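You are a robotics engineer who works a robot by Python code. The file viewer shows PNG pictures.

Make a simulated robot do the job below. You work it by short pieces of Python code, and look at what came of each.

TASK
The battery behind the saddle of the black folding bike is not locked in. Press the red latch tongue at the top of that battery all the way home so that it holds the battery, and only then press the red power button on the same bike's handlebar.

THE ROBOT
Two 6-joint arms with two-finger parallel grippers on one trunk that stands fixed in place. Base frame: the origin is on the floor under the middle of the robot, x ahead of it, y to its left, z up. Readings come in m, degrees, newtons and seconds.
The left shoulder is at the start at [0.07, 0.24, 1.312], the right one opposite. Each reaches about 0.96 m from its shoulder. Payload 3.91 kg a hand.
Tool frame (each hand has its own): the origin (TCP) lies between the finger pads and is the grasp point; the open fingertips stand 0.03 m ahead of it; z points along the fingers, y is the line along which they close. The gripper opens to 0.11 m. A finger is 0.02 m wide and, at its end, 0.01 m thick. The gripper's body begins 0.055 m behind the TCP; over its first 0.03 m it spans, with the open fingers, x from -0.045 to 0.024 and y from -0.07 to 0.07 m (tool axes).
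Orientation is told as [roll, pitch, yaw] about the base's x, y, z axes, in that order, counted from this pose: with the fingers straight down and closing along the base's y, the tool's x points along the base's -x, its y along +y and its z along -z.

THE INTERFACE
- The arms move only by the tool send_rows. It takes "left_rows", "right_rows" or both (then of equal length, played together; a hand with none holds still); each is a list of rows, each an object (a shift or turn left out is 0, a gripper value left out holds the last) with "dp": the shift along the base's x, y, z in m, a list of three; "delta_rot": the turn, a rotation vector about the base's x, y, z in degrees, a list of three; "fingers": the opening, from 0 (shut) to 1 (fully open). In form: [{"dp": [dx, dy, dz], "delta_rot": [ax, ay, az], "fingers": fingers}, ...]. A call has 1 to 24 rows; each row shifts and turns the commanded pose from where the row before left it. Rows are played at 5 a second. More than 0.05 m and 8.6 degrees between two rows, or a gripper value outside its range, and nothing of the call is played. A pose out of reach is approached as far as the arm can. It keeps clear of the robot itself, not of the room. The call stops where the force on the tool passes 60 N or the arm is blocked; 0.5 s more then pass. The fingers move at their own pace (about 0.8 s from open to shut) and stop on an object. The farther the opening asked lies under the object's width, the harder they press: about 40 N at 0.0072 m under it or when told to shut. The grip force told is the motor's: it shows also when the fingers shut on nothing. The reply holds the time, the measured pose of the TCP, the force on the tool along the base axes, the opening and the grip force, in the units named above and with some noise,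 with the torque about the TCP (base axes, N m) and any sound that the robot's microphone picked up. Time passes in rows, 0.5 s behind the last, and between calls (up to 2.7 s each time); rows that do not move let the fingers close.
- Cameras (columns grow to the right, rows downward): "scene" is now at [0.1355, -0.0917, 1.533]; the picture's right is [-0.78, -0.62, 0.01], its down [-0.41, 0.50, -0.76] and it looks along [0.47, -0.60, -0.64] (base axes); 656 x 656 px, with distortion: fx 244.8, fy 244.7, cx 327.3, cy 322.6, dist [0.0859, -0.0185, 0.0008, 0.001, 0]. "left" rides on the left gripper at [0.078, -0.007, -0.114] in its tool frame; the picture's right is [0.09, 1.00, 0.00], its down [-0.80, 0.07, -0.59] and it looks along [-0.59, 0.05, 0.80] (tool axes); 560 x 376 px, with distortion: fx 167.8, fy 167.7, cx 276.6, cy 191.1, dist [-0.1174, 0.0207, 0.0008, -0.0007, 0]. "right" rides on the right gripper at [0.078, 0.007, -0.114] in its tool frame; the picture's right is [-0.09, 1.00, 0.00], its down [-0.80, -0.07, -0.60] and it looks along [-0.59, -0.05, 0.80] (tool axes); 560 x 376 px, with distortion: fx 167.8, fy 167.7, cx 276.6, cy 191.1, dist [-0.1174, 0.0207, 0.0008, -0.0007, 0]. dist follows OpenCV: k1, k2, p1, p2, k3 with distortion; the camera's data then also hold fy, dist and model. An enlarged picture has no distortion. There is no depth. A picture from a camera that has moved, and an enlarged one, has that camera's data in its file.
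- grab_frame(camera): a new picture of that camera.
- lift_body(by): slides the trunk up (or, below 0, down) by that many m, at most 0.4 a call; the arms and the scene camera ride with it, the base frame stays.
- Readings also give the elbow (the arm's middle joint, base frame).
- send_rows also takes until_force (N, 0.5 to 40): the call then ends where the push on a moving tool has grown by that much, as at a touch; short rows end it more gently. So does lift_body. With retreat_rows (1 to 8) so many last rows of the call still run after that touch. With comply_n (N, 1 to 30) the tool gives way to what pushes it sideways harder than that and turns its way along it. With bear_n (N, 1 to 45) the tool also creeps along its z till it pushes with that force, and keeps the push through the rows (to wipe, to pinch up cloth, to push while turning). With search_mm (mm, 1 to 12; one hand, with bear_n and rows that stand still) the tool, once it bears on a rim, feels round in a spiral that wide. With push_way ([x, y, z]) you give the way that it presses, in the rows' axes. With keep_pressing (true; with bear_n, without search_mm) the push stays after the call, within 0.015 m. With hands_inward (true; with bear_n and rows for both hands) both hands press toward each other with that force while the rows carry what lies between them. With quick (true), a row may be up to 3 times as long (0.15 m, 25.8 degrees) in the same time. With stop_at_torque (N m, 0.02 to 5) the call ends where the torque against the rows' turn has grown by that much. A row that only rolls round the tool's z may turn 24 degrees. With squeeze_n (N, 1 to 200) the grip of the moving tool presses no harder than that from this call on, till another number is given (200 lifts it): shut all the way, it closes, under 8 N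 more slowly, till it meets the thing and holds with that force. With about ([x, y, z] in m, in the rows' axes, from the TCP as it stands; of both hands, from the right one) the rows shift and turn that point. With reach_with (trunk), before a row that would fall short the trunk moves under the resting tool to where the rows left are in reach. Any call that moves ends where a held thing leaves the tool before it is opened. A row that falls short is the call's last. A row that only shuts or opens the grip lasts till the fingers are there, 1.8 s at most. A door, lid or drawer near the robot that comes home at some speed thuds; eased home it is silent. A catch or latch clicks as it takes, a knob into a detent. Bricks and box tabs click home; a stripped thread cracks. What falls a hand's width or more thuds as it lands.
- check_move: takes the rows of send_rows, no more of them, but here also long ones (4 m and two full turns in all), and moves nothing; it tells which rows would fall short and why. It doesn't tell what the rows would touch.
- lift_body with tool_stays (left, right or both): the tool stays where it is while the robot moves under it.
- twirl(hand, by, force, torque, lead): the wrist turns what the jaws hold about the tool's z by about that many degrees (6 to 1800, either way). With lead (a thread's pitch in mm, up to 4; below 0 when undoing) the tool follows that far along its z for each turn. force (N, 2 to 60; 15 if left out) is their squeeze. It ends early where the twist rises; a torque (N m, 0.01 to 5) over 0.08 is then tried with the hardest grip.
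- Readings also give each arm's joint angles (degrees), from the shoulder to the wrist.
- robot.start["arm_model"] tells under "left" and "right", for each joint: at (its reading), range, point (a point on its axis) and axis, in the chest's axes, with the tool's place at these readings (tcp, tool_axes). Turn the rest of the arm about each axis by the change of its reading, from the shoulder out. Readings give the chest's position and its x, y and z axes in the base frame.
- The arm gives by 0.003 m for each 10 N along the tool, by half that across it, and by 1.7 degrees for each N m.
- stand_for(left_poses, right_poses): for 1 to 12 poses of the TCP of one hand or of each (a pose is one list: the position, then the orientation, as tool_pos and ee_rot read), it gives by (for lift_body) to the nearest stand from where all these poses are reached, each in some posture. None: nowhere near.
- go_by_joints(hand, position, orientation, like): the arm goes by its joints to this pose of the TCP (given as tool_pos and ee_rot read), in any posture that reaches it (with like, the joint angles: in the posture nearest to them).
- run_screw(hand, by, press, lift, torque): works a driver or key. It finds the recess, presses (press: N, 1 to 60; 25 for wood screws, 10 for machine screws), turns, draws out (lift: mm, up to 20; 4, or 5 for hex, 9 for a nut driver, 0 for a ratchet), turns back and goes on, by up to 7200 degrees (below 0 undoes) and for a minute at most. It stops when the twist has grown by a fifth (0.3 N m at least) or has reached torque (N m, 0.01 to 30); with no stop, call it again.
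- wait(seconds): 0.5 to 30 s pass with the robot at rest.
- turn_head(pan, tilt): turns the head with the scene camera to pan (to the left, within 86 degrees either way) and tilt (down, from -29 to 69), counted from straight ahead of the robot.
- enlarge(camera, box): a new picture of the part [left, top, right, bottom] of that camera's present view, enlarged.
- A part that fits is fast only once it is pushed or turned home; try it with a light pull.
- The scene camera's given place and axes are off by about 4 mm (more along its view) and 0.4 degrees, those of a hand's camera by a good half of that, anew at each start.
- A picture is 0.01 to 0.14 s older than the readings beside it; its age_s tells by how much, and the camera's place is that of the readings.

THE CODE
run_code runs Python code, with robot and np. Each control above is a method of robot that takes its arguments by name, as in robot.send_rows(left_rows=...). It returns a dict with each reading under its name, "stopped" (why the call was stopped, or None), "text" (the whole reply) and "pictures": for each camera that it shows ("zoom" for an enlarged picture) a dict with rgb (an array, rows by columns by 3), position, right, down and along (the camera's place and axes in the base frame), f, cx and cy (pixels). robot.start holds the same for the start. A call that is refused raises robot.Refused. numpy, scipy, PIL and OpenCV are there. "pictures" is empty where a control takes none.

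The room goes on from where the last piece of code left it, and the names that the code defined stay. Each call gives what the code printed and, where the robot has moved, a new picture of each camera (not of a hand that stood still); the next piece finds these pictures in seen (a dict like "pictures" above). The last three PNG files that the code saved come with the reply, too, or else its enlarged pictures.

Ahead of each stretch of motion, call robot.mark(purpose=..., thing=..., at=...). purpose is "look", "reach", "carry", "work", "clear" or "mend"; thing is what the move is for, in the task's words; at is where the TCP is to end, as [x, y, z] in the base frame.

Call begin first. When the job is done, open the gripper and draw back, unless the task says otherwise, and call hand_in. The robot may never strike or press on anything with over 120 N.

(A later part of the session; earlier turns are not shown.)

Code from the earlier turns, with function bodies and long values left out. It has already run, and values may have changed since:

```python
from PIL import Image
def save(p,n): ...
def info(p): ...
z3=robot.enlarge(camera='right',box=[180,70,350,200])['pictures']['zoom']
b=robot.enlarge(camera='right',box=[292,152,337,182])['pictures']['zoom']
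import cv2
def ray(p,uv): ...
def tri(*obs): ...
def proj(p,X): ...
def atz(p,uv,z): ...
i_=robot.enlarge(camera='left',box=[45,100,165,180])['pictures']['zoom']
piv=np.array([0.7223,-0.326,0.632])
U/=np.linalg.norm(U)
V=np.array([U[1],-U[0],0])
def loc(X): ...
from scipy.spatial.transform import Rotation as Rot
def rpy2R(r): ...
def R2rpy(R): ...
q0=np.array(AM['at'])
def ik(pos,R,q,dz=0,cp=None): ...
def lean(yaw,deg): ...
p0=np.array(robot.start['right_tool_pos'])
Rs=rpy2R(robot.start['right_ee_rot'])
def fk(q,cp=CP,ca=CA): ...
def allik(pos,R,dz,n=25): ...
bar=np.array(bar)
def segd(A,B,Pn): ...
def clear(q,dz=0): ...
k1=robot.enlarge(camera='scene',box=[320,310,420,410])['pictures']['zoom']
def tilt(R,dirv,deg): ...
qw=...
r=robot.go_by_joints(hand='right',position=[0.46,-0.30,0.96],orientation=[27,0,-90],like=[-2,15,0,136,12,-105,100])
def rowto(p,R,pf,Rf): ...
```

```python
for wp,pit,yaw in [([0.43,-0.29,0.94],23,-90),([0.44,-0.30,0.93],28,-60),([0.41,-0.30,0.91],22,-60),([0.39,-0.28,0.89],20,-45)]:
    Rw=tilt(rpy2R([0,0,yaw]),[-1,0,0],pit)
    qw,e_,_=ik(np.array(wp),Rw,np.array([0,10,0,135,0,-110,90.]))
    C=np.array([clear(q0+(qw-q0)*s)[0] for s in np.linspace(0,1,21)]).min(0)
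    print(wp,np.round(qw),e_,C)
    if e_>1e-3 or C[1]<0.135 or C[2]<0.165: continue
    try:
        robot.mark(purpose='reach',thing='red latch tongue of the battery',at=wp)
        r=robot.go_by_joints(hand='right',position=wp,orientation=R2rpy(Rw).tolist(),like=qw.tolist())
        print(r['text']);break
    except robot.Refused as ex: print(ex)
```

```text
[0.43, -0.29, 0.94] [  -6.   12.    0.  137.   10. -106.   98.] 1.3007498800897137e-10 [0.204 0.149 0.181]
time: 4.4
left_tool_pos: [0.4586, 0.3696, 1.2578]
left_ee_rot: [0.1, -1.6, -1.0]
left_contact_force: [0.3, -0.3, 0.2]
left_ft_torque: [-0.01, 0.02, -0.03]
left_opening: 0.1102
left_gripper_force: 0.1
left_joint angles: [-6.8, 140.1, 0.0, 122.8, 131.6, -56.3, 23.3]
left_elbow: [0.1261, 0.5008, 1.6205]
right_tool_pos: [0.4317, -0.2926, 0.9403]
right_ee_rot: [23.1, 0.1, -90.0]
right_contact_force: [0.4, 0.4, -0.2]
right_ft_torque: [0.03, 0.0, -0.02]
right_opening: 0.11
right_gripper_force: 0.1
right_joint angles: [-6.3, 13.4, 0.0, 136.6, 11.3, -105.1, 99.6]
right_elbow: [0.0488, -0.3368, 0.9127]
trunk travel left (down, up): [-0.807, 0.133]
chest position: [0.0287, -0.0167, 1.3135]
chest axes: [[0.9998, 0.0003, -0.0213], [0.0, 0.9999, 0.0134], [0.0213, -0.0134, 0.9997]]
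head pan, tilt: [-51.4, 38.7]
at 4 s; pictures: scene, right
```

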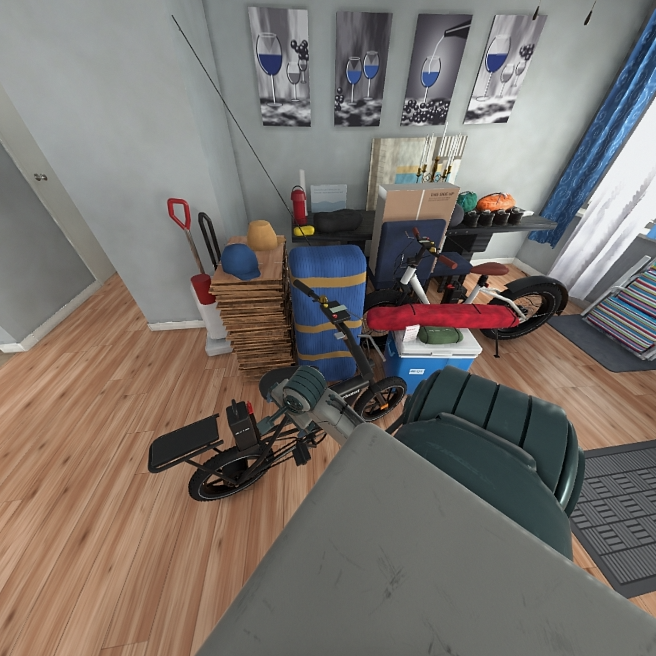

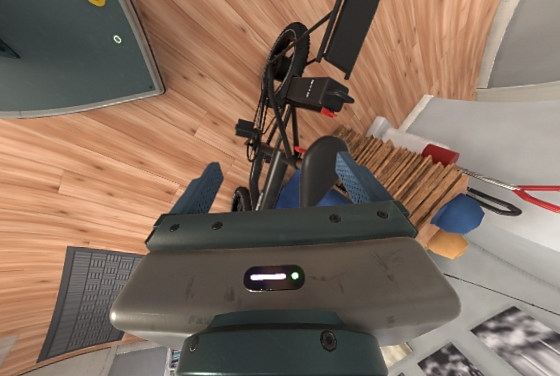

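```python
m1=robot.enlarge(camera='right',box=[295,75,370,125])['pictures']['zoom']; save(m1,'z1.png');print(info(m1))
m2=robot.enlarge(camera='right',box=[240,70,420,215])['pictures']['zoom']; save(m2,'z2.png')
def pose(r): return np.array(r['right_tool_pos']),rpy2R(r['right_ee_rot'])
def path(pf,Rf,wps,step=0.035,ang=6.,fing=None):
    rows=[]
    for p,R in wps:
        dp=np.array(p)-pf;rv=np.degrees(Rot.from_matrix(R@Rf.T).as_rotvec())
        n=int(max(1,np.ceil(np.linalg.norm(dp)/step),np.ceil(np.linalg.norm(rv)/ang)))
        for k in range(n):
            row={'dp':(dp/n).tolist(),'delta_rot':(rv/n).tolist()}
            if fing is not None: row['fingers']=fing
            rows.append(row)
        pf,Rf=np.array(p),R
    return rows
pc,Rc=pose(r)
for zz in [0.82,0.78,0.76]:
    pre=piv-0.0*U-0.035*V;pre[2]=zz
    rows=path(pc,Rc,[(pre,lean(-116,8))],fing=0)
    print(len(rows),robot.check_move(right_rows=rows)['text'])
```

```text
{'position': [0.3922, -0.2151, 1.0495], 'right': [0.9163, -0.0887, 0.3906], 'down': [-0.2987, -0.8008, 0.5191], 'along': [0.2667, -0.5923, -0.7603], 'f': 1029.9, 'cx': -95.2, 'cy': 789.7, 'age_s': 0.033}
9 every row is in reach
9 every row is in reach
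10 every row is in reach
at 4 s; pictures: scene, z1.png, z2.png
```

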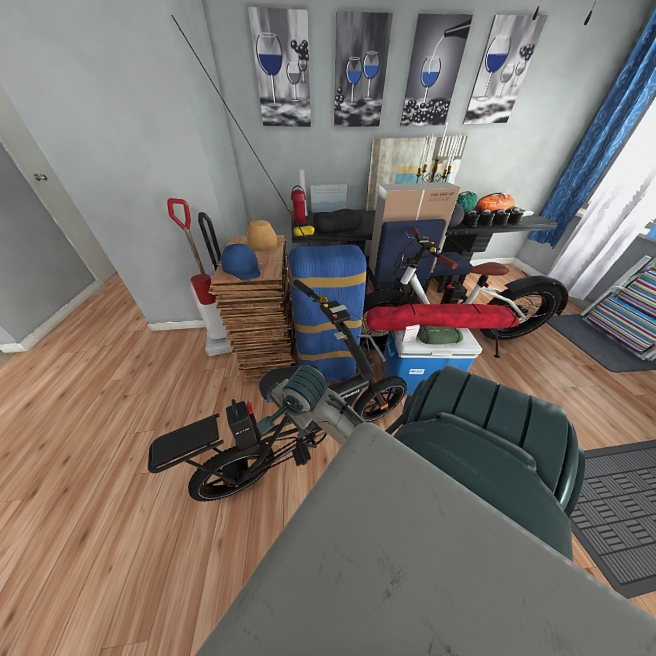

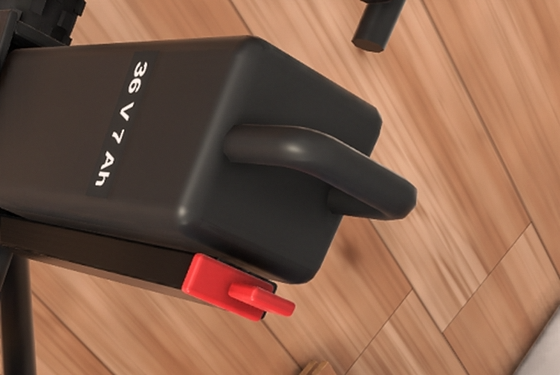

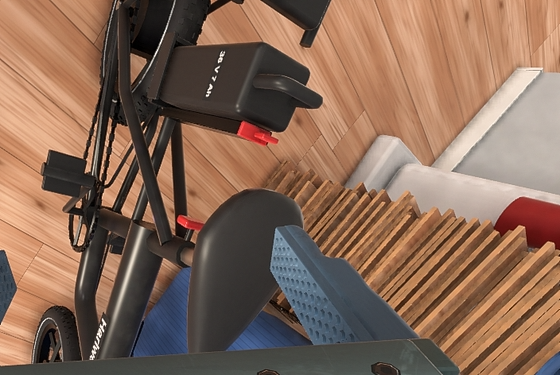

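```python
pre=piv-0.005*U-0.032*V;pre[2]=0.81
robot.mark(purpose='reach',thing='red latch tongue of the battery',at=pre.tolist())
r=robot.send_rows(right_rows=path(pc,Rc,[(pre,lean(-116,8))],step=0.03,fing=0))
print(r['text'])
n1=robot.enlarge(camera='right',box=[230,70,320,130])['pictures']['zoom']; save(n1,'z1.png');print(info(n1))
n2=robot.enlarge(camera='right',box=[180,40,380,200])['pictures']['zoom']; save(n2,'z2.png')
```

```text
time: 7.0
left_tool_pos: [0.4593, 0.3685, 1.2577]
left_ee_rot: [0.0, -1.6, -1.1]
left_contact_force: [-0.2, 0.6, 0.2]
left_ft_torque: [-0.04, 0.01, -0.03]
left_opening: 0.1102
left_gripper_force: 0.0
left_joint angles: [-6.1, 140.2, 0.0, 123.5, 131.4, -56.2, 23.8]
left_elbow: [0.1255, 0.5032, 1.6242]
right_tool_pos: [0.6876, -0.3132, 0.8039]
right_ee_rot: [-1.1, -8.3, -115.8]
right_contact_force: [-0.7, -1.0, 0.1]
right_ft_torque: [0.0, 0.01, 0.0]
right_opening: 0.0
right_gripper_force: 27.7
right_joint angles: [34.5, 3.7, 0.0, 62.2, -4.8, -99.7, 113.2]
right_elbow: [0.3193, -0.2689, 0.9884]
right joints allow a turn about the tool's z of: [60.0, -280.0]
trunk travel left (down, up): [-0.807, 0.133]
chest position: [0.033, -0.0146, 1.3142]
chest axes: [[0.9997, 0.0003, -0.0247], [0.0, 0.9999, 0.0111], [0.0248, -0.0111, 0.9996]]
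head pan, tilt: [-51.4, 38.7]
{'position': [0.7354, -0.2333, 0.9062], 'right': [0.8582, -0.5134, -0.005], 'down': [-0.3611, -0.6105, 0.7049], 'along': [-0.365, -0.6031, -0.7093], 'f': 918.7, 'cx': 288.7, 'cy': 715.6, 'age_s': 0.033}
at 7 s; pictures: scene, right, z1.png, z2.png
```

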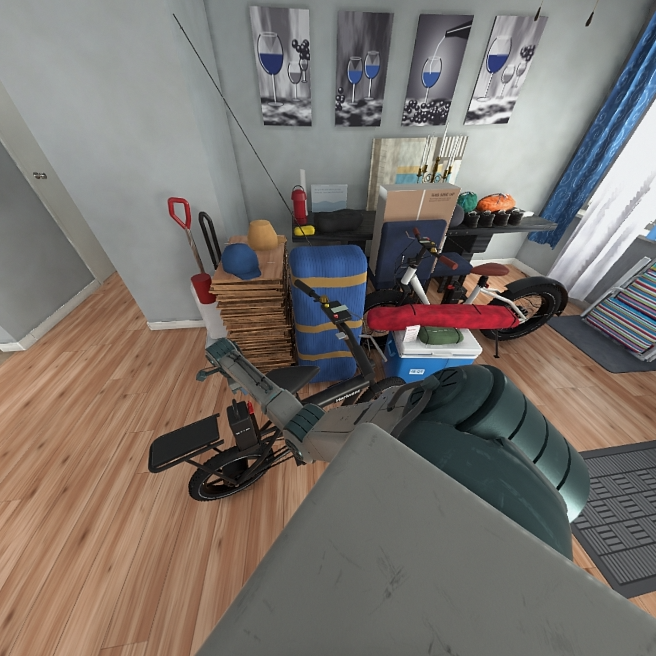

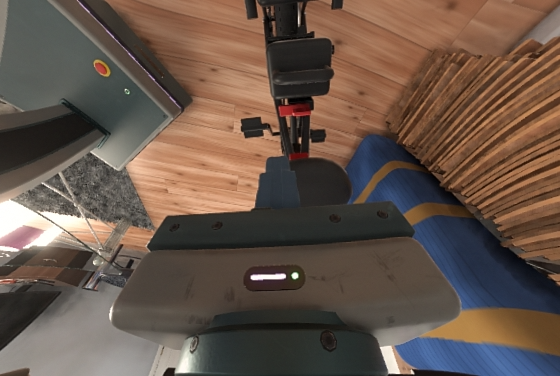

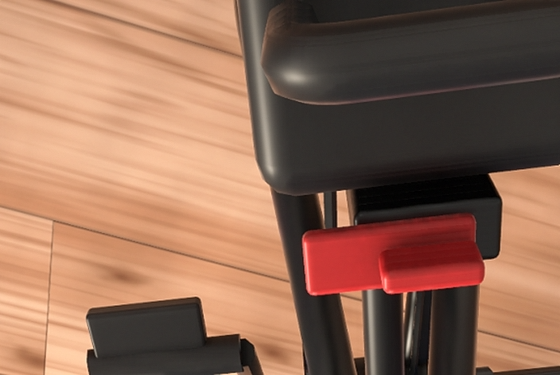

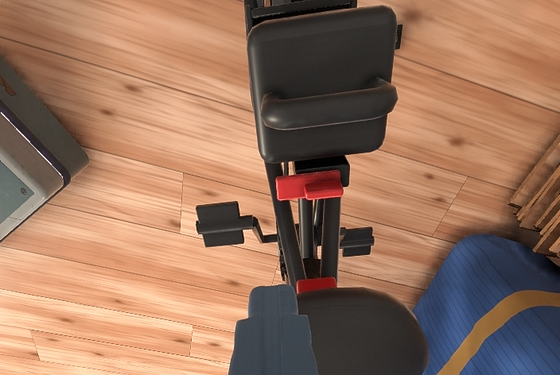

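```python
n3=robot.enlarge(camera='right',box=[268,88,328,128])['pictures']['zoom']; save(n3,'z1.png');print(info(n3))
n4=robot.enlarge(camera='right',box=[245,30,365,125])['pictures']['zoom']; save(n4,'z2.png')
im=cv2.resize(m1['rgb'][215:335,150:330],None,fx=5,fy=5,interpolation=cv2.INTER_CUBIC);Image.fromarray(im).save('z3.png')
```

```text
{'position': [0.7354, -0.2333, 0.9062], 'right': [0.8582, -0.5134, -0.005], 'down': [-0.3611, -0.6105, 0.7049], 'along': [-0.365, -0.6031, -0.7093], 'f': 1391.0, 'cx': 90.8, 'cy': 908.3, 'age_s': 0.033}
at 7 s; pictures: z1.png, z2.png, z3.png
```

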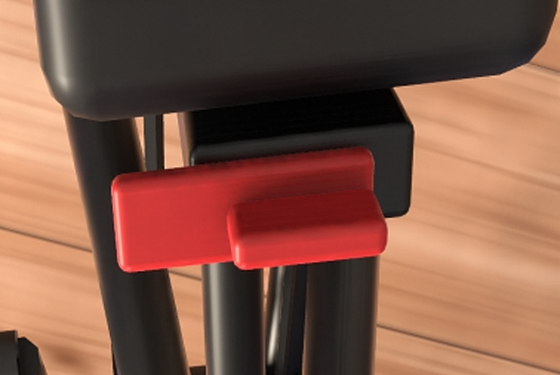

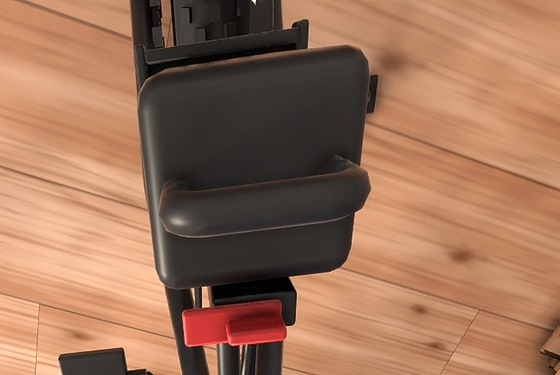

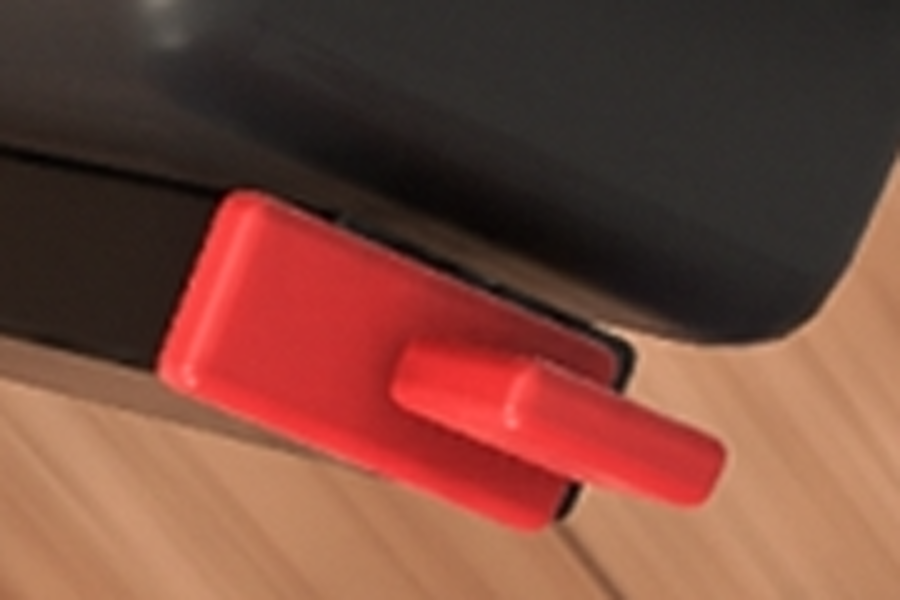

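```python
def M(u,v): return (150+(u+.5)/5-.5,215+(v+.5)/5-.5)
obs={
'plate near batt':[(m1,M(248,195)),(n3,(114,181)),(b,(232,155))],
'plate near saddle':[(m1,M(183,385)),(n3,(121,270)),(b,(200,146))],
'plate far batt':[(m1,M(618,350)),(n3,(372,152))],
'plate far saddle':[(m1,M(543,532)),(b,(152,238))],
'fin top near':[(m1,M(520,395)),(n3,(235,252)),(b,(199,212))],
'fin top far':[(m1,M(714,472)),(n3,(386,237)),(b,(176,265))],
'rail far batt':[(m1,M(634,345)),(n3,(412,124))],
'rail near batt':[(m1,M(338,213)),(n3,(192,150))],
'batt near saddle':[(m1,(186,216)),(n3,(64,100)),(b,(264,139))],
'handle near':[(m1,(295,148)),(n4,(178,220)),(b,(338,228))],
'handle far':[(m1,(405,203)),(n4,(358,190)),(b,(268,352))],
}
for k,v in obs.items():
    X,e_=tri(*v);print(k,X,e_,loc(X),tri(*v[:2])[0])
for uv in [(114,181),(121,270),(372,152),(412,124),(192,150),(410,212),(90,120),(480,78)]: print(uv,atz(n3,uv,0.632),loc(atz(n3,uv,0.632)))
print('saddle',[loc(atz(n2,(350,289),z)) for z in (0.69,0.71,0.73)],[loc(atz(m2,(262,189),z)) for z in (0.69,0.71,0.73)],[loc(atz(i_,(328,240),z)) for z in (0.69,0.71,0.73)])
pc,Rc=pose(r)
for pt in [[0.01,0.01,0.03],[0.01,-0.01,0.03],[-0.01,0.01,0.03],[0.01,0,0.03]]: print(pt,proj(n2,pc+Rc@pt))
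```

```text
plate near batt [ 0.6942 -0.3049  0.6389] [0.003, 0.0014, 0.0039] [ 0.0066 -0.0345  0.6389] [ 0.6957 -0.3046  0.642 ]
plate near saddle [ 0.6879 -0.3185  0.6405] [0.0028, 0.0013, 0.0037] [-0.0084 -0.0342  0.6405] [ 0.6894 -0.3182  0.6432]
plate far batt [ 0.7365 -0.323   0.643 ] [0.0005, 0.0005] [0.0089 0.0114 0.643 ] [ 0.7365 -0.323   0.643 ]
plate far saddle [ 0.7246 -0.3367  0.6461] [0.0026, 0.0026] [-0.0086  0.0068  0.6461] [ 0.7246 -0.3367  0.6461]
fin top near [ 0.7092 -0.3204  0.6583] [0.0033, 0.0012, 0.0043] [-0.0007 -0.0142  0.6583] [ 0.7106 -0.3196  0.6617]
fin top far [ 0.732  -0.3301  0.6593] [0.0021, 0.0019, 0.0036] [6.000e-04 1.050e-02 6.593e-01] [ 0.7333 -0.3301  0.6611]
rail far batt [ 0.7443 -0.3248  0.6359] [0.0005, 0.0005] [0.0108 0.0192 0.6359] [ 0.7443 -0.3248  0.6359]
rail near batt [ 0.7093 -0.3086  0.6367] [0.0005, 0.0005] [ 0.0099 -0.0193  0.6367] [ 0.7093 -0.3086  0.6367]
batt near saddle [ 0.6921 -0.2909  0.6309] [0.0029, 0.0015, 0.0039] [ 0.0182 -0.0426  0.6309] [ 0.6936 -0.2908  0.6338]
handle near [ 0.7133 -0.2671  0.6703] [0.0025, 0.0019, 0.0035] [ 0.0489 -0.034   0.6703] [ 0.7147 -0.2673  0.6725]
handle far [ 0.772  -0.2927  0.672 ] [0.0031, 0.0026, 0.0054] [0.0518 0.03   0.672 ] [ 0.774  -0.2929  0.6745]
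(114, 181) [ 0.6942 -0.3077  0.632 ] [ 0.0041 -0.0333  0.632 ]
(121, 270) [ 0.6874 -0.322   0.632 ] [-0.0118 -0.0331  0.632 ]
(372, 152) [ 0.7366 -0.3273  0.632 ] [0.0051 0.0134 0.632 ]
(412, 124) [ 0.7445 -0.3267  0.632 ] [0.0091 0.0202 0.632 ]
(192, 150) [ 0.7089 -0.3104  0.632 ] [ 0.0081 -0.0189  0.632 ]
(410, 212) [ 0.7387 -0.3404  0.632 ] [-0.0057  0.0211  0.632 ]
(90, 120) [ 0.6956 -0.2968  0.632 ] [ 0.0145 -0.0368  0.632 ]
(480, 78) [ 0.7574 -0.326   0.632 ] [0.0154 0.0315 0.632 ]
saddle [array([-0.0588,  0.0169,  0.69  ]), array([-0.0451,  0.0127,  0.71  ]), array([-0.0314,  0.0084,  0.73  ])] [array([-0.0532, -0.0061,  0.69  ]), array([-0.0528, -0.025 ,  0.71  ]), array([-0.0523, -0.0438,  0.73  ])] [array([-0.0536,  0.0205,  0.69  ]), array([-0.0383,  0.0019,  0.71  ]), array([-0.023 , -0.0167,  0.73  ])]
[0.01, 0.01, 0.03] [291.60706334 285.27314921]
[0.01, -0.01, 0.03] [248.18323475 288.8111622 ]
[-0.01, 0.01, 0.03] [293.66964787 322.87291791]
[0.01, 0, 0.03] [269.82477166 287.0478898 ]
at 7 s; pictures: none, as the robot has not moved
```

```python
robot.mark(purpose='reach',thing='red latch tongue of the battery',at=(pc+[0,0,-0.105]).tolist())
r=robot.lift_body(by=-0.105,until_force=6)
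print(r['text'])
o1=robot.enlarge(camera='right',box=[250,105,345,185])['pictures']['zoom']; save(o1,'z1.png');print(info(o1))
sc=robot.grab_frame(camera='scene')['pictures']['scene'];u,v=proj(sc,piv+[0,0,0.03]);print(u,v)
o2=robot.enlarge(camera='scene',box=[int(u-25),int(v-25),int(u+25),int(v+25)])['pictures']['zoom']; save(o2,'z2.png')
```

```text
time: 14.1
left_tool_pos: [0.4591, 0.3691, 1.153]
left_ee_rot: [0.0, -1.6, -1.0]
left_contact_force: [0.4, 0.2, 0.0]
left_ft_torque: [0.01, 0.03, -0.01]
left_opening: 0.1102
left_gripper_force: 0.0
left_joint angles: [-6.8, 141.0, 0.0, 123.0, 132.3, -55.7, 23.1]
left_elbow: [0.1261, 0.497, 1.5199]
right_tool_pos: [0.6877, -0.3128, 0.7032]
right_ee_rot: [-0.4, -7.9, -115.9]
right_contact_force: [-0.8, 0.9, 0.4]
right_ft_torque: [0.03, -0.01, 0.02]
right_opening: 0.0
right_gripper_force: 28.3
right_joint angles: [34.9, 3.8, 0.0, 62.2, -4.7, -99.3, 113.1]
right_elbow: [0.3194, -0.2676, 0.8831]
trunk travel left (down, up): [-0.702, 0.238]
chest position: [0.0301, -0.0157, 1.2087]
chest axes: [[0.9997, 0.0003, -0.024], [0.0, 0.9999, 0.0119], [0.024, -0.0119, 0.9996]]
head pan, tilt: [-51.4, 38.7]
{'position': [0.7339, -0.2321, 0.8057], 'right': [0.8575, -0.5144, 0.0043], 'down': [-0.3695, -0.6101, 0.7009], 'along': [-0.3579, -0.6026, -0.7132], 'f': 742.1, 'cx': 180.9, 'cy': 402.4, 'age_s': 0.051}
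241.891420514498 384.5558911327183
at 14 s; pictures: scene, right, left, z1.png, z2.png
```

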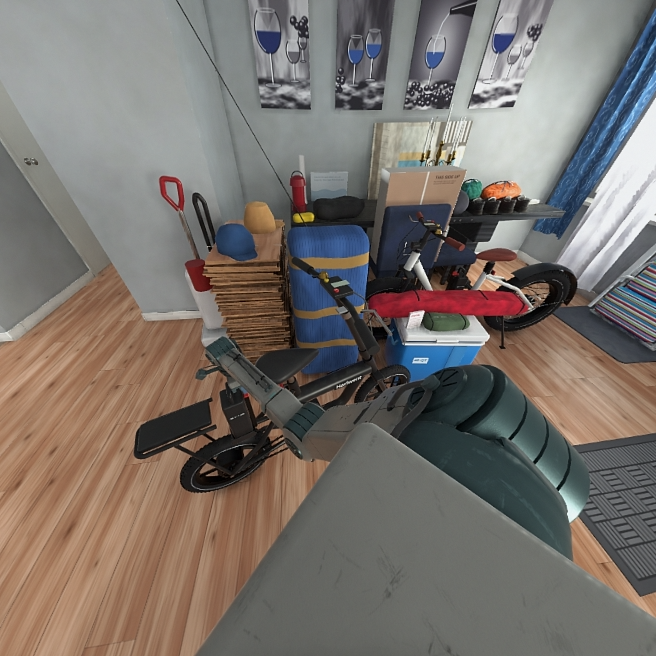

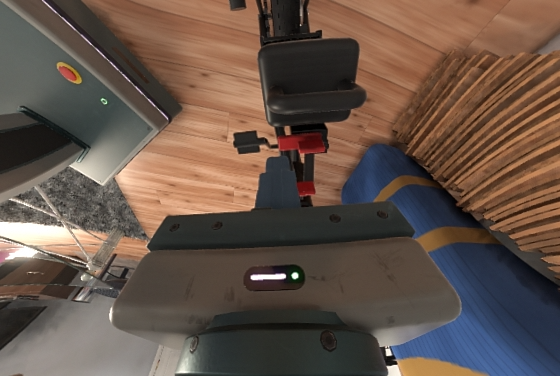

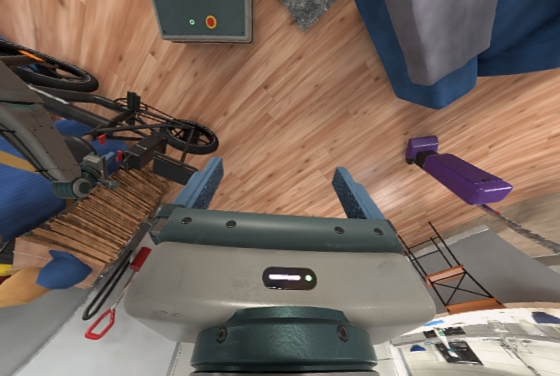

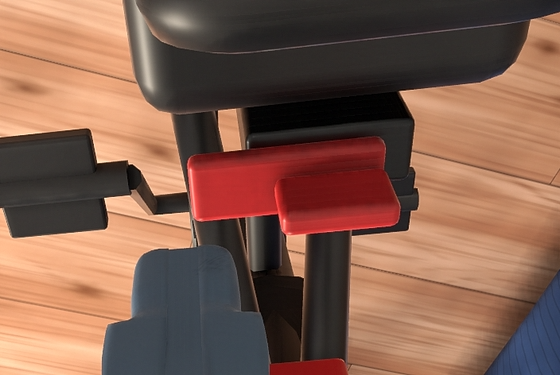

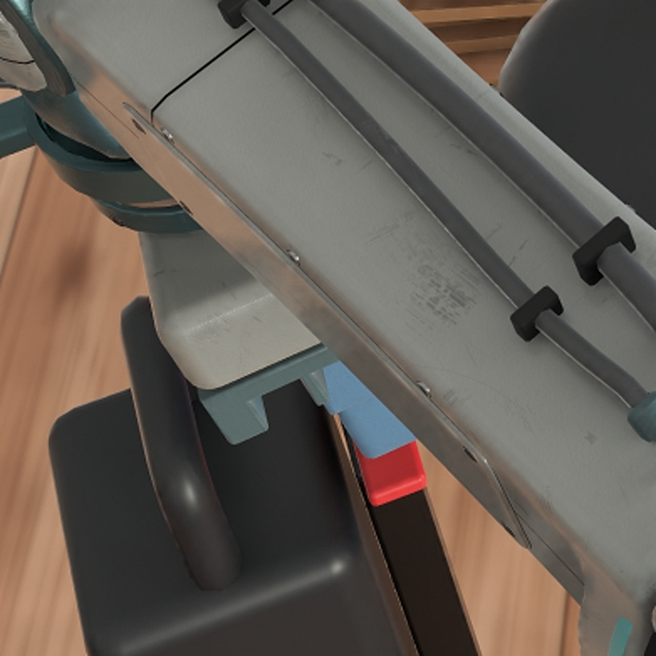

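```python
obs={
'plate near batt':[(m1,M(248,195)),(n3,(114,181)),(o1,(189,161))],
'plate near saddle':[(m1,M(183,385)),(n3,(121,270)),(o1,(194,220))],
'plate far batt':[(m1,M(618,350)),(n3,(372,152)),(o1,(384,144))],
'fin top near':[(m1,M(520,395)),(n3,(235,252)),(o1,(283,221))],
'fin top far':[(m1,M(714,472)),(n3,(386,237)),(o1,(398,212))],
'rail far batt':[(m1,M(634,345)),(n3,(412,124)),(o1,(412,121))],
'rail near batt':[(m1,M(338,213)),(n3,(192,150)),(o1,(248,138))],
}
for k,v in obs.items():
    X,e_=tri(*v);print(k,X,e_,loc(X),loc(tri(*v[1:])[0]),loc(tri(v[0],v[2])[0]))
pc,Rc=pose(r);print('tip',loc(pc+Rc@[0,0,0.03]))
for pt in [[0.01,0.01,0.03],[0.01,-0.01,0.03],[0.01,0,0.03]]: print(pt,proj(o1,pc+Rc@pt))
u,v=proj(seen['left'],piv+[0,0,0.05])
o3=robot.enlarge(camera='left',box=[int(u-36),int(v-24),int(u+36),int(v+24)])['pictures']['zoom']; save(o3,'z1.png')
```

```text
plate near batt [ 0.6951 -0.304   0.6425] [0.0001, 0.0011, 0.0012] [ 0.0078 -0.0341  0.6425] [ 0.0062 -0.0342  0.6386] [ 0.0081 -0.0349  0.6431]
plate near saddle [ 0.6887 -0.3176  0.6437] [0.0004, 0.001, 0.0013] [-0.0072 -0.0339  0.6437] [-0.0084 -0.0341  0.641 ] [-0.007  -0.0347  0.6444]
plate far batt [ 0.7357 -0.3226  0.6437] [0.0003, 0.0011, 0.001] [0.0089 0.0105 0.6437] [0.0065 0.0117 0.6378] [0.0092 0.0095 0.6445]
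fin top near [ 0.7102 -0.319   0.6615] [0.0007, 0.0008, 0.0015] [ 0.001  -0.0139  0.6615] [-0.0022 -0.0136  0.6545] [ 0.0012 -0.0145  0.6619]
fin top far [ 0.7327 -0.3296  0.6613] [0.0003, 0.0011, 0.0011] [0.0013 0.0109 0.6613] [-0.002   0.0125  0.6544] [0.0018 0.01   0.6619]
rail far batt [ 0.7434 -0.3244  0.6367] [0.0003, 0.0011, 0.0011] [0.0107 0.0182 0.6367] [0.0081 0.0197 0.6303] [0.011  0.017  0.6378]
rail near batt [ 0.7087 -0.3082  0.6374] [0.0002, 0.001, 0.001] [ 0.01   -0.02    0.6374] [ 0.0084 -0.0199  0.6333] [ 0.0102 -0.0209  0.6381]
tip [-0.0075 -0.0371  0.6735]
[0.01, 0.01, 0.03] [231.18937635 249.49053756]
[0.01, -0.01, 0.03] [136.6508829  257.15100261]
[0.01, 0, 0.03] [183.75956343 253.33378079]
at 14 s; pictures: z1.png
```

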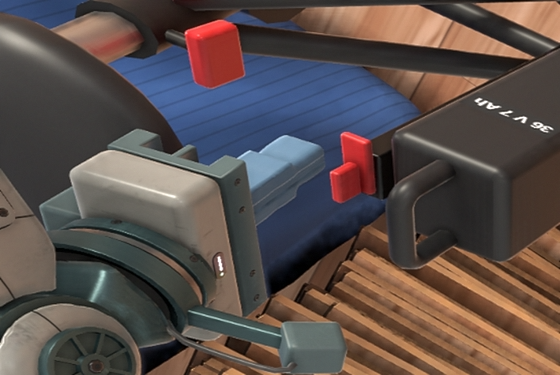

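```python
im=cv2.resize(o3['rgb'][110:230,270:430],None,fx=6,fy=6,interpolation=cv2.INTER_CUBIC)
for X in [pc+Rc@pt for pt in [[0.01,0.01,0.03],[0.01,-0.01,0.03],[0.01,0,0.03],[-0.01,-0.01,0.03]]]+[[0.6951,-0.304,0.6425],[0.6887,-0.3176,0.6425],[0.7357,-0.3226,0.6425]]:
    u,v=proj(o3,X);u=(u-270+.5)*6;v=(v-110+.5)*6;print(u,v);cv2.circle(im,(int(u),int(v)),4,(0,255,0),-1)
Image.fromarray(im).save('z1.png')
im=cv2.resize(o2['rgb'][380:600,290:470],None,fx=4,fy=4,interpolation=cv2.INTER_CUBIC)
for X in [pc+Rc@pt for pt in [[0.01,-0.01,0.03],[-0.01,-0.01,0.03]]]+[[0.6951,-0.304,0.6425],[0.6887,-0.3176,0.6425],[0.6936,-0.2908,0.6338]]:
    u,v=proj(o2,X);u=(u-290+.5)*4;v=(v-380+.5)*4;print(u,v);cv2.circle(im,(int(u),int(v)),4,(0,255,0),-1)
Image.fromarray(im).save('z2.png')
```

```text
216.16598370736847 322.5260579626227
199.1953484902033 175.62208168720684
207.7536093335566 249.7054929327038
-43.493691285000295 99.19598379566764
488.5822856987072 185.1553595685121
332.5226420900726 124.28002325579962
521.9245399202173 496.05669500713793
256.4893201089362 280.60316840009386
545.9709822124905 149.96874470126727
229.40128956226363 411.6137320389414
448.42250129266904 330.0394085713722
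110.52608164004414 625.2537276165986
at 14 s; pictures: z1.png, z2.png
```

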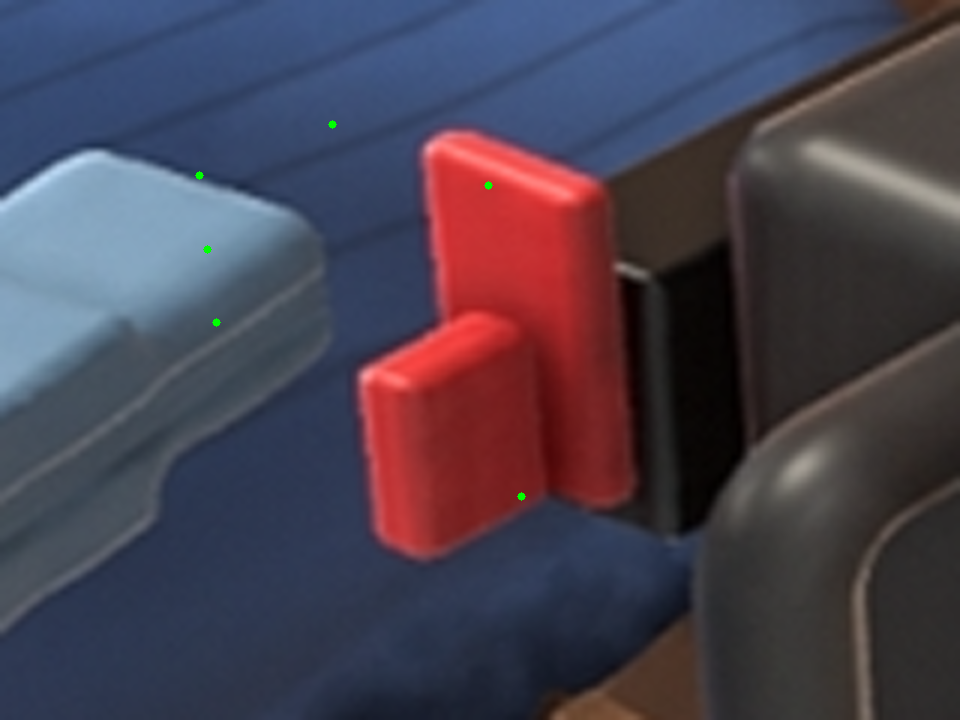

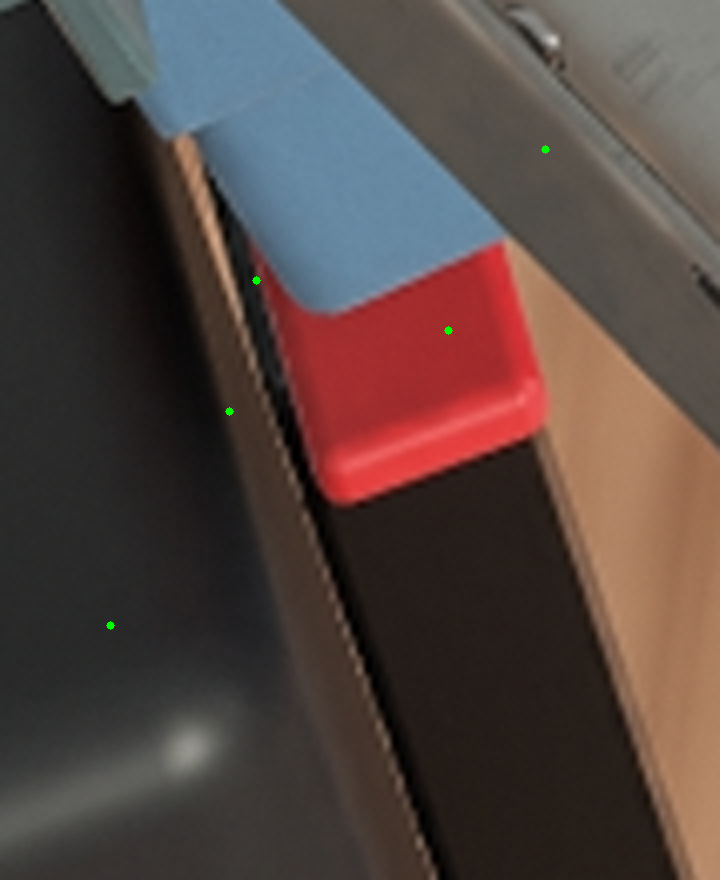

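```python
def tipto(u,v,z,R):
    X=piv+u*U+v*V;X[2]=z;return X-R@[0,0,0.03],R
R8=lean(-116,8)
w=[tipto(-0.024,-0.035,0.657,R8),tipto(-0.024,-0.035,0.6375,R8)]
robot.mark(purpose='reach',thing='red latch tongue of the battery',at=w[-1][0].tolist())
r=robot.send_rows(right_rows=path(pc,Rc,w,step=0.006),until_force=5)
print(r['text']);pc,Rc=pose(r);print('tip',loc(pc+Rc@[0,0,0.03]))
p1=robot.enlarge(camera='right',box=[245,105,345,185])['pictures']['zoom']; save(p1,'z1.png')
p2=robot.enlarge(camera='left',box=[80,135,152,183])['pictures']['zoom']; save(p2,'z2.png')
```

```text
time: 16.7
left_tool_pos: [0.459, 0.3691, 1.1531]
left_ee_rot: [0.0, -1.6, -1.0]
left_contact_force: [-0.6, -0.2, 0.2]
left_ft_torque: [0.0, 0.0, -0.03]
left_opening: 0.1102
left_gripper_force: 0.0
left_joint angles: [-6.8, 141.0, 0.0, 123.0, 132.3, -55.7, 23.1]
left_elbow: [0.1261, 0.497, 1.5199]
right_tool_pos: [0.6835, -0.3274, 0.6667]
right_ee_rot: [-0.3, -8.1, -116.1]
right_contact_force: [-0.6, 0.0, -0.1]
right_ft_torque: [0.02, 0.01, 0.02]
right_opening: 0.0
right_gripper_force: 28.4
right_joint angles: [34.1, 5.0, 0.0, 57.6, -3.9, -93.9, 113.2]
right_elbow: [0.3135, -0.2746, 0.8806]
right joints allow a turn about the tool's z of: [60.0, -280.0]
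trunk travel left (down, up): [-0.702, 0.238]
chest position: [0.0299, -0.0158, 1.2087]
chest axes: [[0.9997, 0.0003, -0.0238], [0.0, 0.9999, 0.012], [0.0238, -0.012, 0.9996]]
head pan, tilt: [-51.4, 38.7]
tip [-0.0226 -0.0344  0.637 ]
at 17 s; pictures: scene, right, z1.png, z2.png
```

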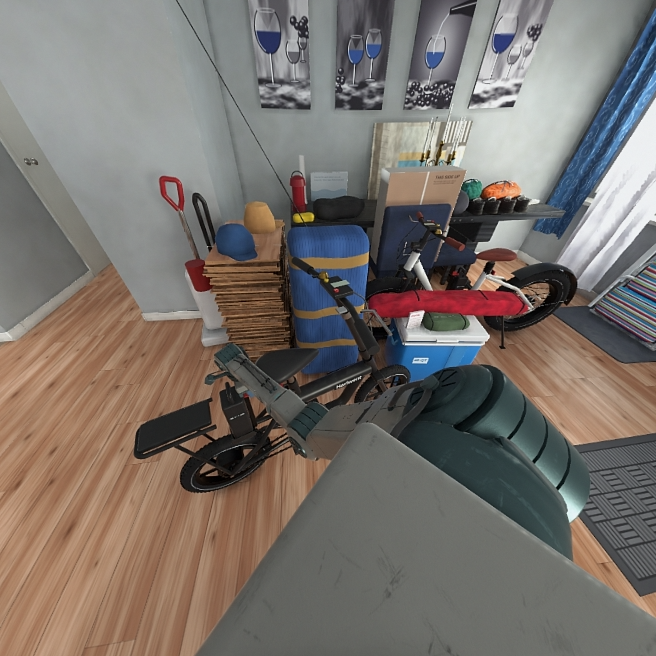

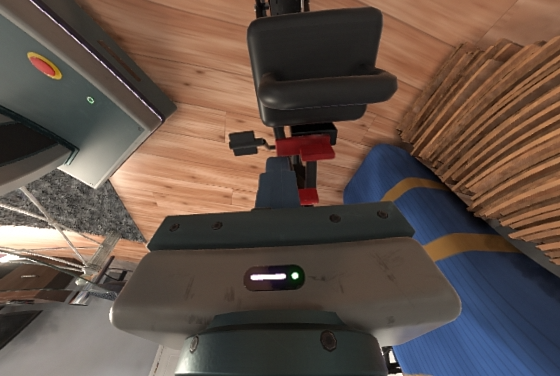

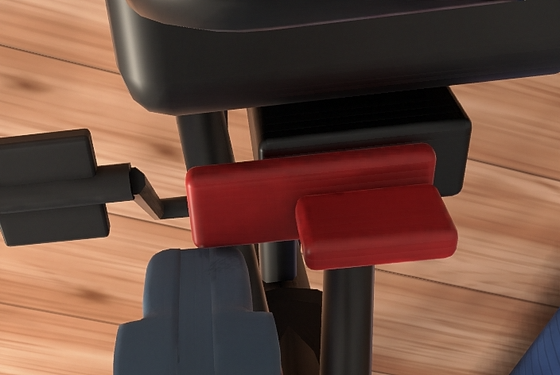

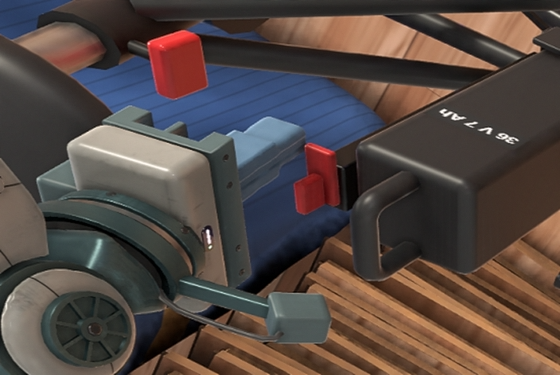

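```python
R5=lean(-116,5)
w=[tipto(-0.002,-0.034,0.6372,R5)]
robot.mark(purpose='work',thing='red latch tongue of the battery',at=w[-1][0].tolist())
r=robot.send_rows(right_rows=path(pc,Rc,w,step=0.003),until_force=10)
def brief(r):
    print('\n'.join(l for l in r['text'].split('\n') if not l.startswith(('left_','chest','head','trunk'))))
    pc,Rc=pose(r);print('tip',loc(pc+Rc@[0,0,0.03]),np.round(pc+Rc@[0,0,0.03],4));return pc,Rc
pc,Rc=brief(r)
p1=robot.enlarge(camera='right',box=[245,105,345,185])['pictures']['zoom']; save(p1,'z1.png')
p2=robot.enlarge(camera='left',box=[80,135,152,183])['pictures']['zoom']; save(p2,'z2.png')
p3=robot.enlarge(camera='scene',box=[217,370,267,420])['pictures']['zoom']; save(p3,'z3.png')
```

```text
time: 18.6
right_tool_pos: [0.6905, -0.3113, 0.669]
right_ee_rot: [0.6, -5.3, -116.2]
right_contact_force: [-0.3, 0.2, 0.2]
right_ft_torque: [0.01, 0.01, 0.0]
right_opening: 0.0
right_gripper_force: 27.6
right_joint angles: [34.2, 4.2, 0.0, 58.0, -2.2, -92.5, 113.7]
right_elbow: [0.3133, -0.27, 0.8817]
right joints allow a turn about the tool's z of: [60.0, -280.0]
tip [-0.0036 -0.0347  0.6391] [ 0.6896 -0.3139  0.6391]
at 19 s; pictures: scene, right, z1.png, z2.png, z3.png
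```

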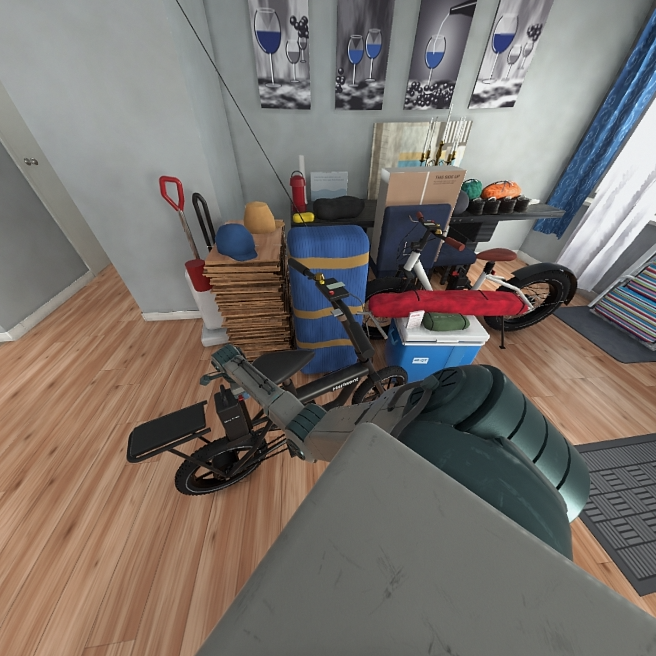

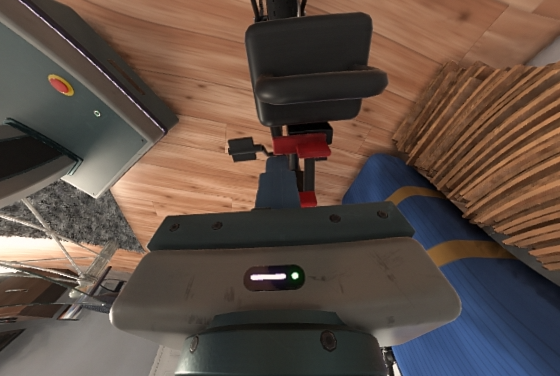

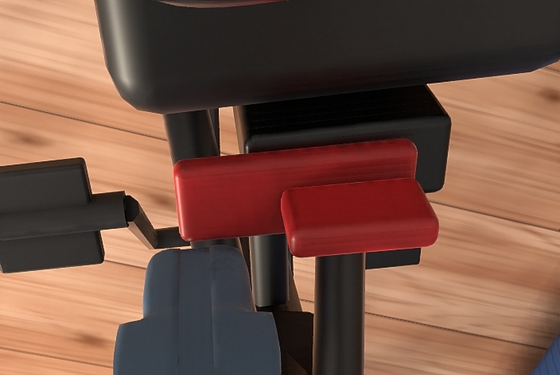

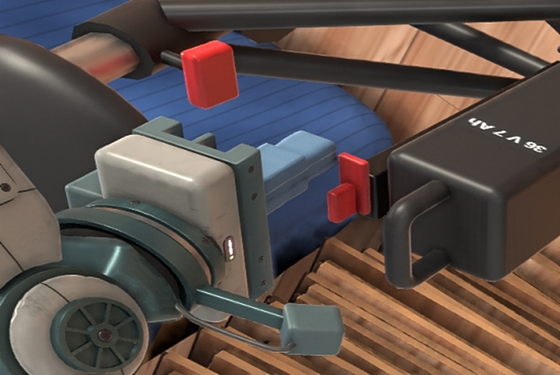

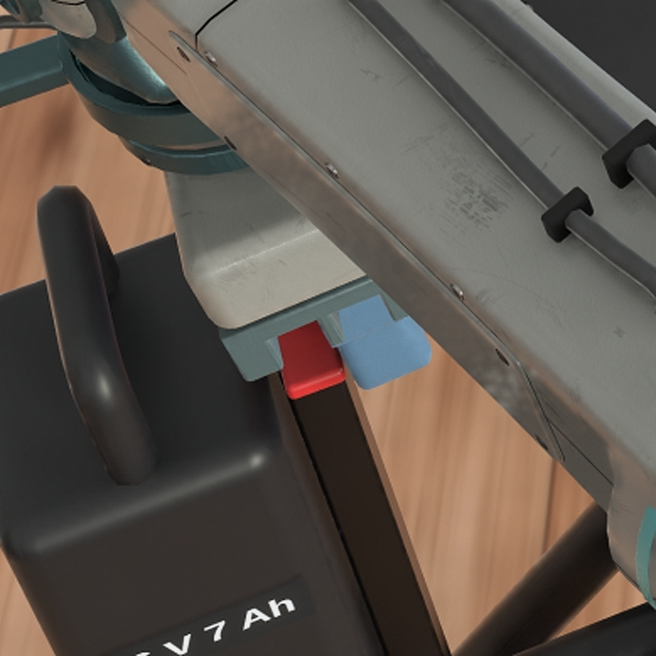

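```python
print(r['text'])
for k,uv,z in [('plate near batt',(175,168),0.642),('plate near saddle',(181,240),0.642),('plate far batt',(416,147),0.642),('rail far',(449,115),0.636),('rail near',(247,136),0.636),('fin near',(290,240),0.661),('fin far',(437,228),0.661)]:
    print(k,loc(atz(p1,uv,z)))
print('scene before',loc(atz(o2,(370,498),0.642)),loc(atz(o2,(425,477),0.642)),loc(atz(o2,(337,567),0.634)))
print('scene after',loc(atz(p3,(289,391),0.642)),loc(atz(p3,(343,371),0.642)),loc(atz(p3,(256,460),0.634)))
s1=robot.enlarge(camera='scene',box=[115,230,425,540])['pictures']['zoom']; save(s1,'z1.png')
s2=robot.enlarge(camera='left',box=[0,30,240,200])['pictures']['zoom']; save(s2,'z2.png')
s3=robot.enlarge(camera='right',box=[268,120,340,168])['pictures']['zoom']
im=(255*(s3['rgb']/255.)**0.55).astype(np.uint8);Image.fromarray(cv2.resize(im,None,fx=2,fy=2,interpolation=cv2.INTER_CUBIC)).save('z3.png')
```

```text
time: 18.6
left_tool_pos: [0.459, 0.369, 1.1531]
left_ee_rot: [0.0, -1.6, -1.0]
left_contact_force: [0.0, 0.0, 0.5]
left_ft_torque: [0.02, -0.01, 0.01]
left_opening: 0.1102
left_gripper_force: 0.1
left_joint angles: [-6.8, 141.0, 0.0, 123.0, 132.3, -55.7, 23.1]
left_elbow: [0.1261, 0.497, 1.5199]
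right_tool_pos: [0.6905, -0.3113, 0.669]
right_ee_rot: [0.6, -5.3, -116.2]
right_contact_force: [-0.3, 0.2, 0.2]
right_ft_torque: [0.01, 0.01, 0.0]
right_opening: 0.0
right_gripper_force: 27.6
right_joint angles: [34.2, 4.2, 0.0, 58.0, -2.2, -92.5, 113.7]
right_elbow: [0.3133, -0.27, 0.8817]
right joints allow a turn about the tool's z of: [60.0, -280.0]
trunk travel left (down, up): [-0.702, 0.238]
chest position: [0.0299, -0.0158, 1.2087]
chest axes: [[0.9997, 0.0003, -0.0238], [0.0, 0.9999, 0.012], [0.0238, -0.012, 0.9996]]
head pan, tilt: [-51.4, 38.7]
plate near batt [ 0.0273 -0.036   0.642 ]
plate near saddle [ 0.0121 -0.0364  0.642 ]
plate far batt [0.0272 0.0089 0.642 ]
rail far [0.0302 0.0163 0.636 ]
rail near [ 0.0298 -0.0219  0.636 ]
fin near [ 0.021  -0.0165  0.661 ]
fin far [0.0209 0.0087 0.661 ]
scene before [ 0.003  -0.0413  0.642 ] [-0.0121 -0.0411  0.642 ] [ 0.0159 -0.0535  0.634 ]
scene after [ 0.0214 -0.0449  0.642 ] [ 0.0069 -0.0448  0.642 ] [ 0.034  -0.0567  0.634 ]
at 19 s; pictures: z1.png, z2.png, z3.png
```

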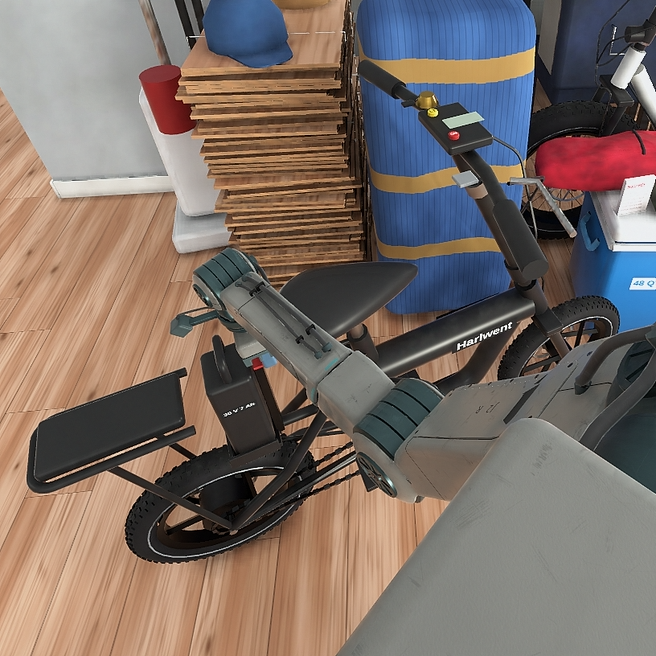

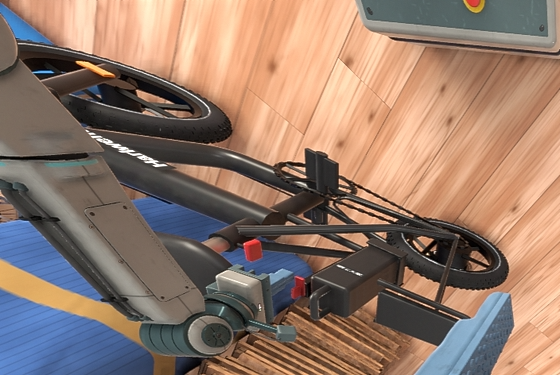

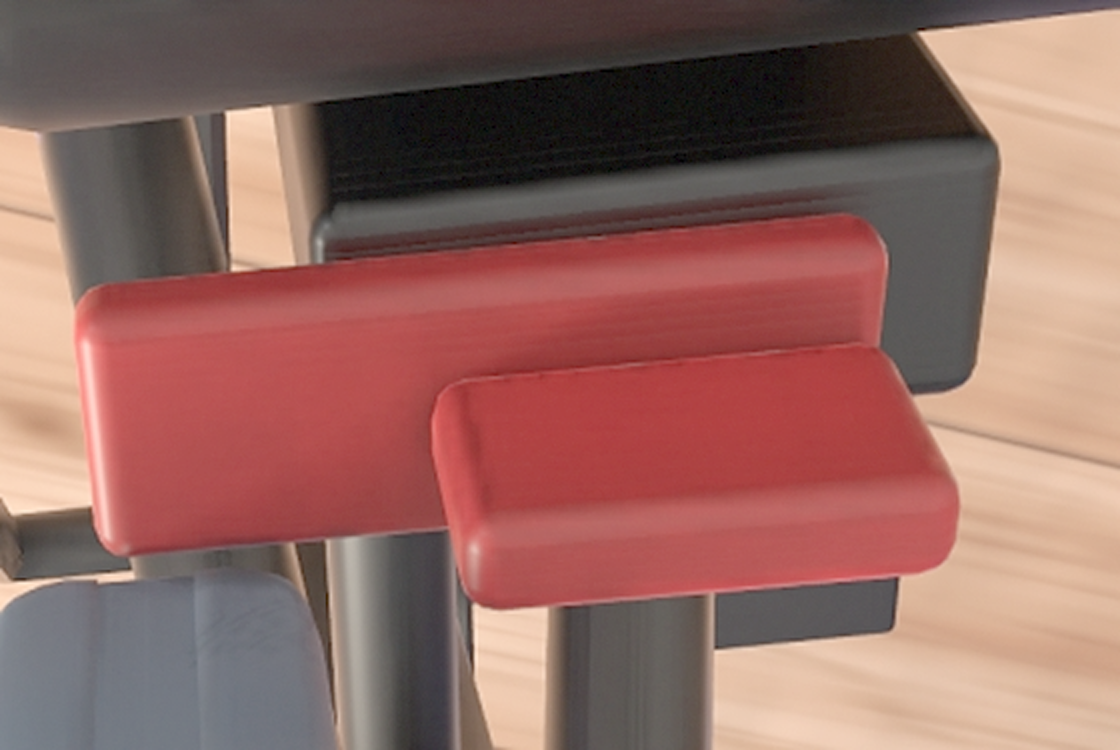

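```python
for k,uv,z in [('plate near batt',(40,160),0.642),('plate near saddle',(52,276),0.642),('plate far batt',(442,122),0.642),('rail far',(498,76),0.636)]:
    print(k,loc(atz(s3,uv,z)))
g_=robot.grab_frame(camera='right');print(g_['text'][:200])
t1=robot.enlarge(camera='scene',box=[165,390,305,510])['pictures']['zoom']; 
Image.fromarray((255*(t1['rgb']/255.)**0.6).astype(np.uint8)).save('z1.png')
t2=robot.enlarge(camera='left',box=[100,80,230,180])['pictures']['zoom']; 
Image.fromarray(cv2.resize((255*(t2['rgb']/255.)**0.6).astype(np.uint8),None,fx=2,fy=2,interpolation=cv2.INTER_CUBIC)).save('z2.png')
t3=robot.enlarge(camera='scene',box=[435,245,495,305])['pictures']['zoom']; 
Image.fromarray((255*(t3['rgb']/255.)**0.6).astype(np.uint8)).save('z3.png')
```

```text
plate near batt [ 0.0269 -0.036   0.642 ]
plate near saddle [ 0.0121 -0.0361  0.642 ]
plate far batt [0.027 0.009 0.642]
rail far [0.0292 0.0165 0.636 ]
taken
at 19 s; pictures: z1.png, z2.png, z3.png
```

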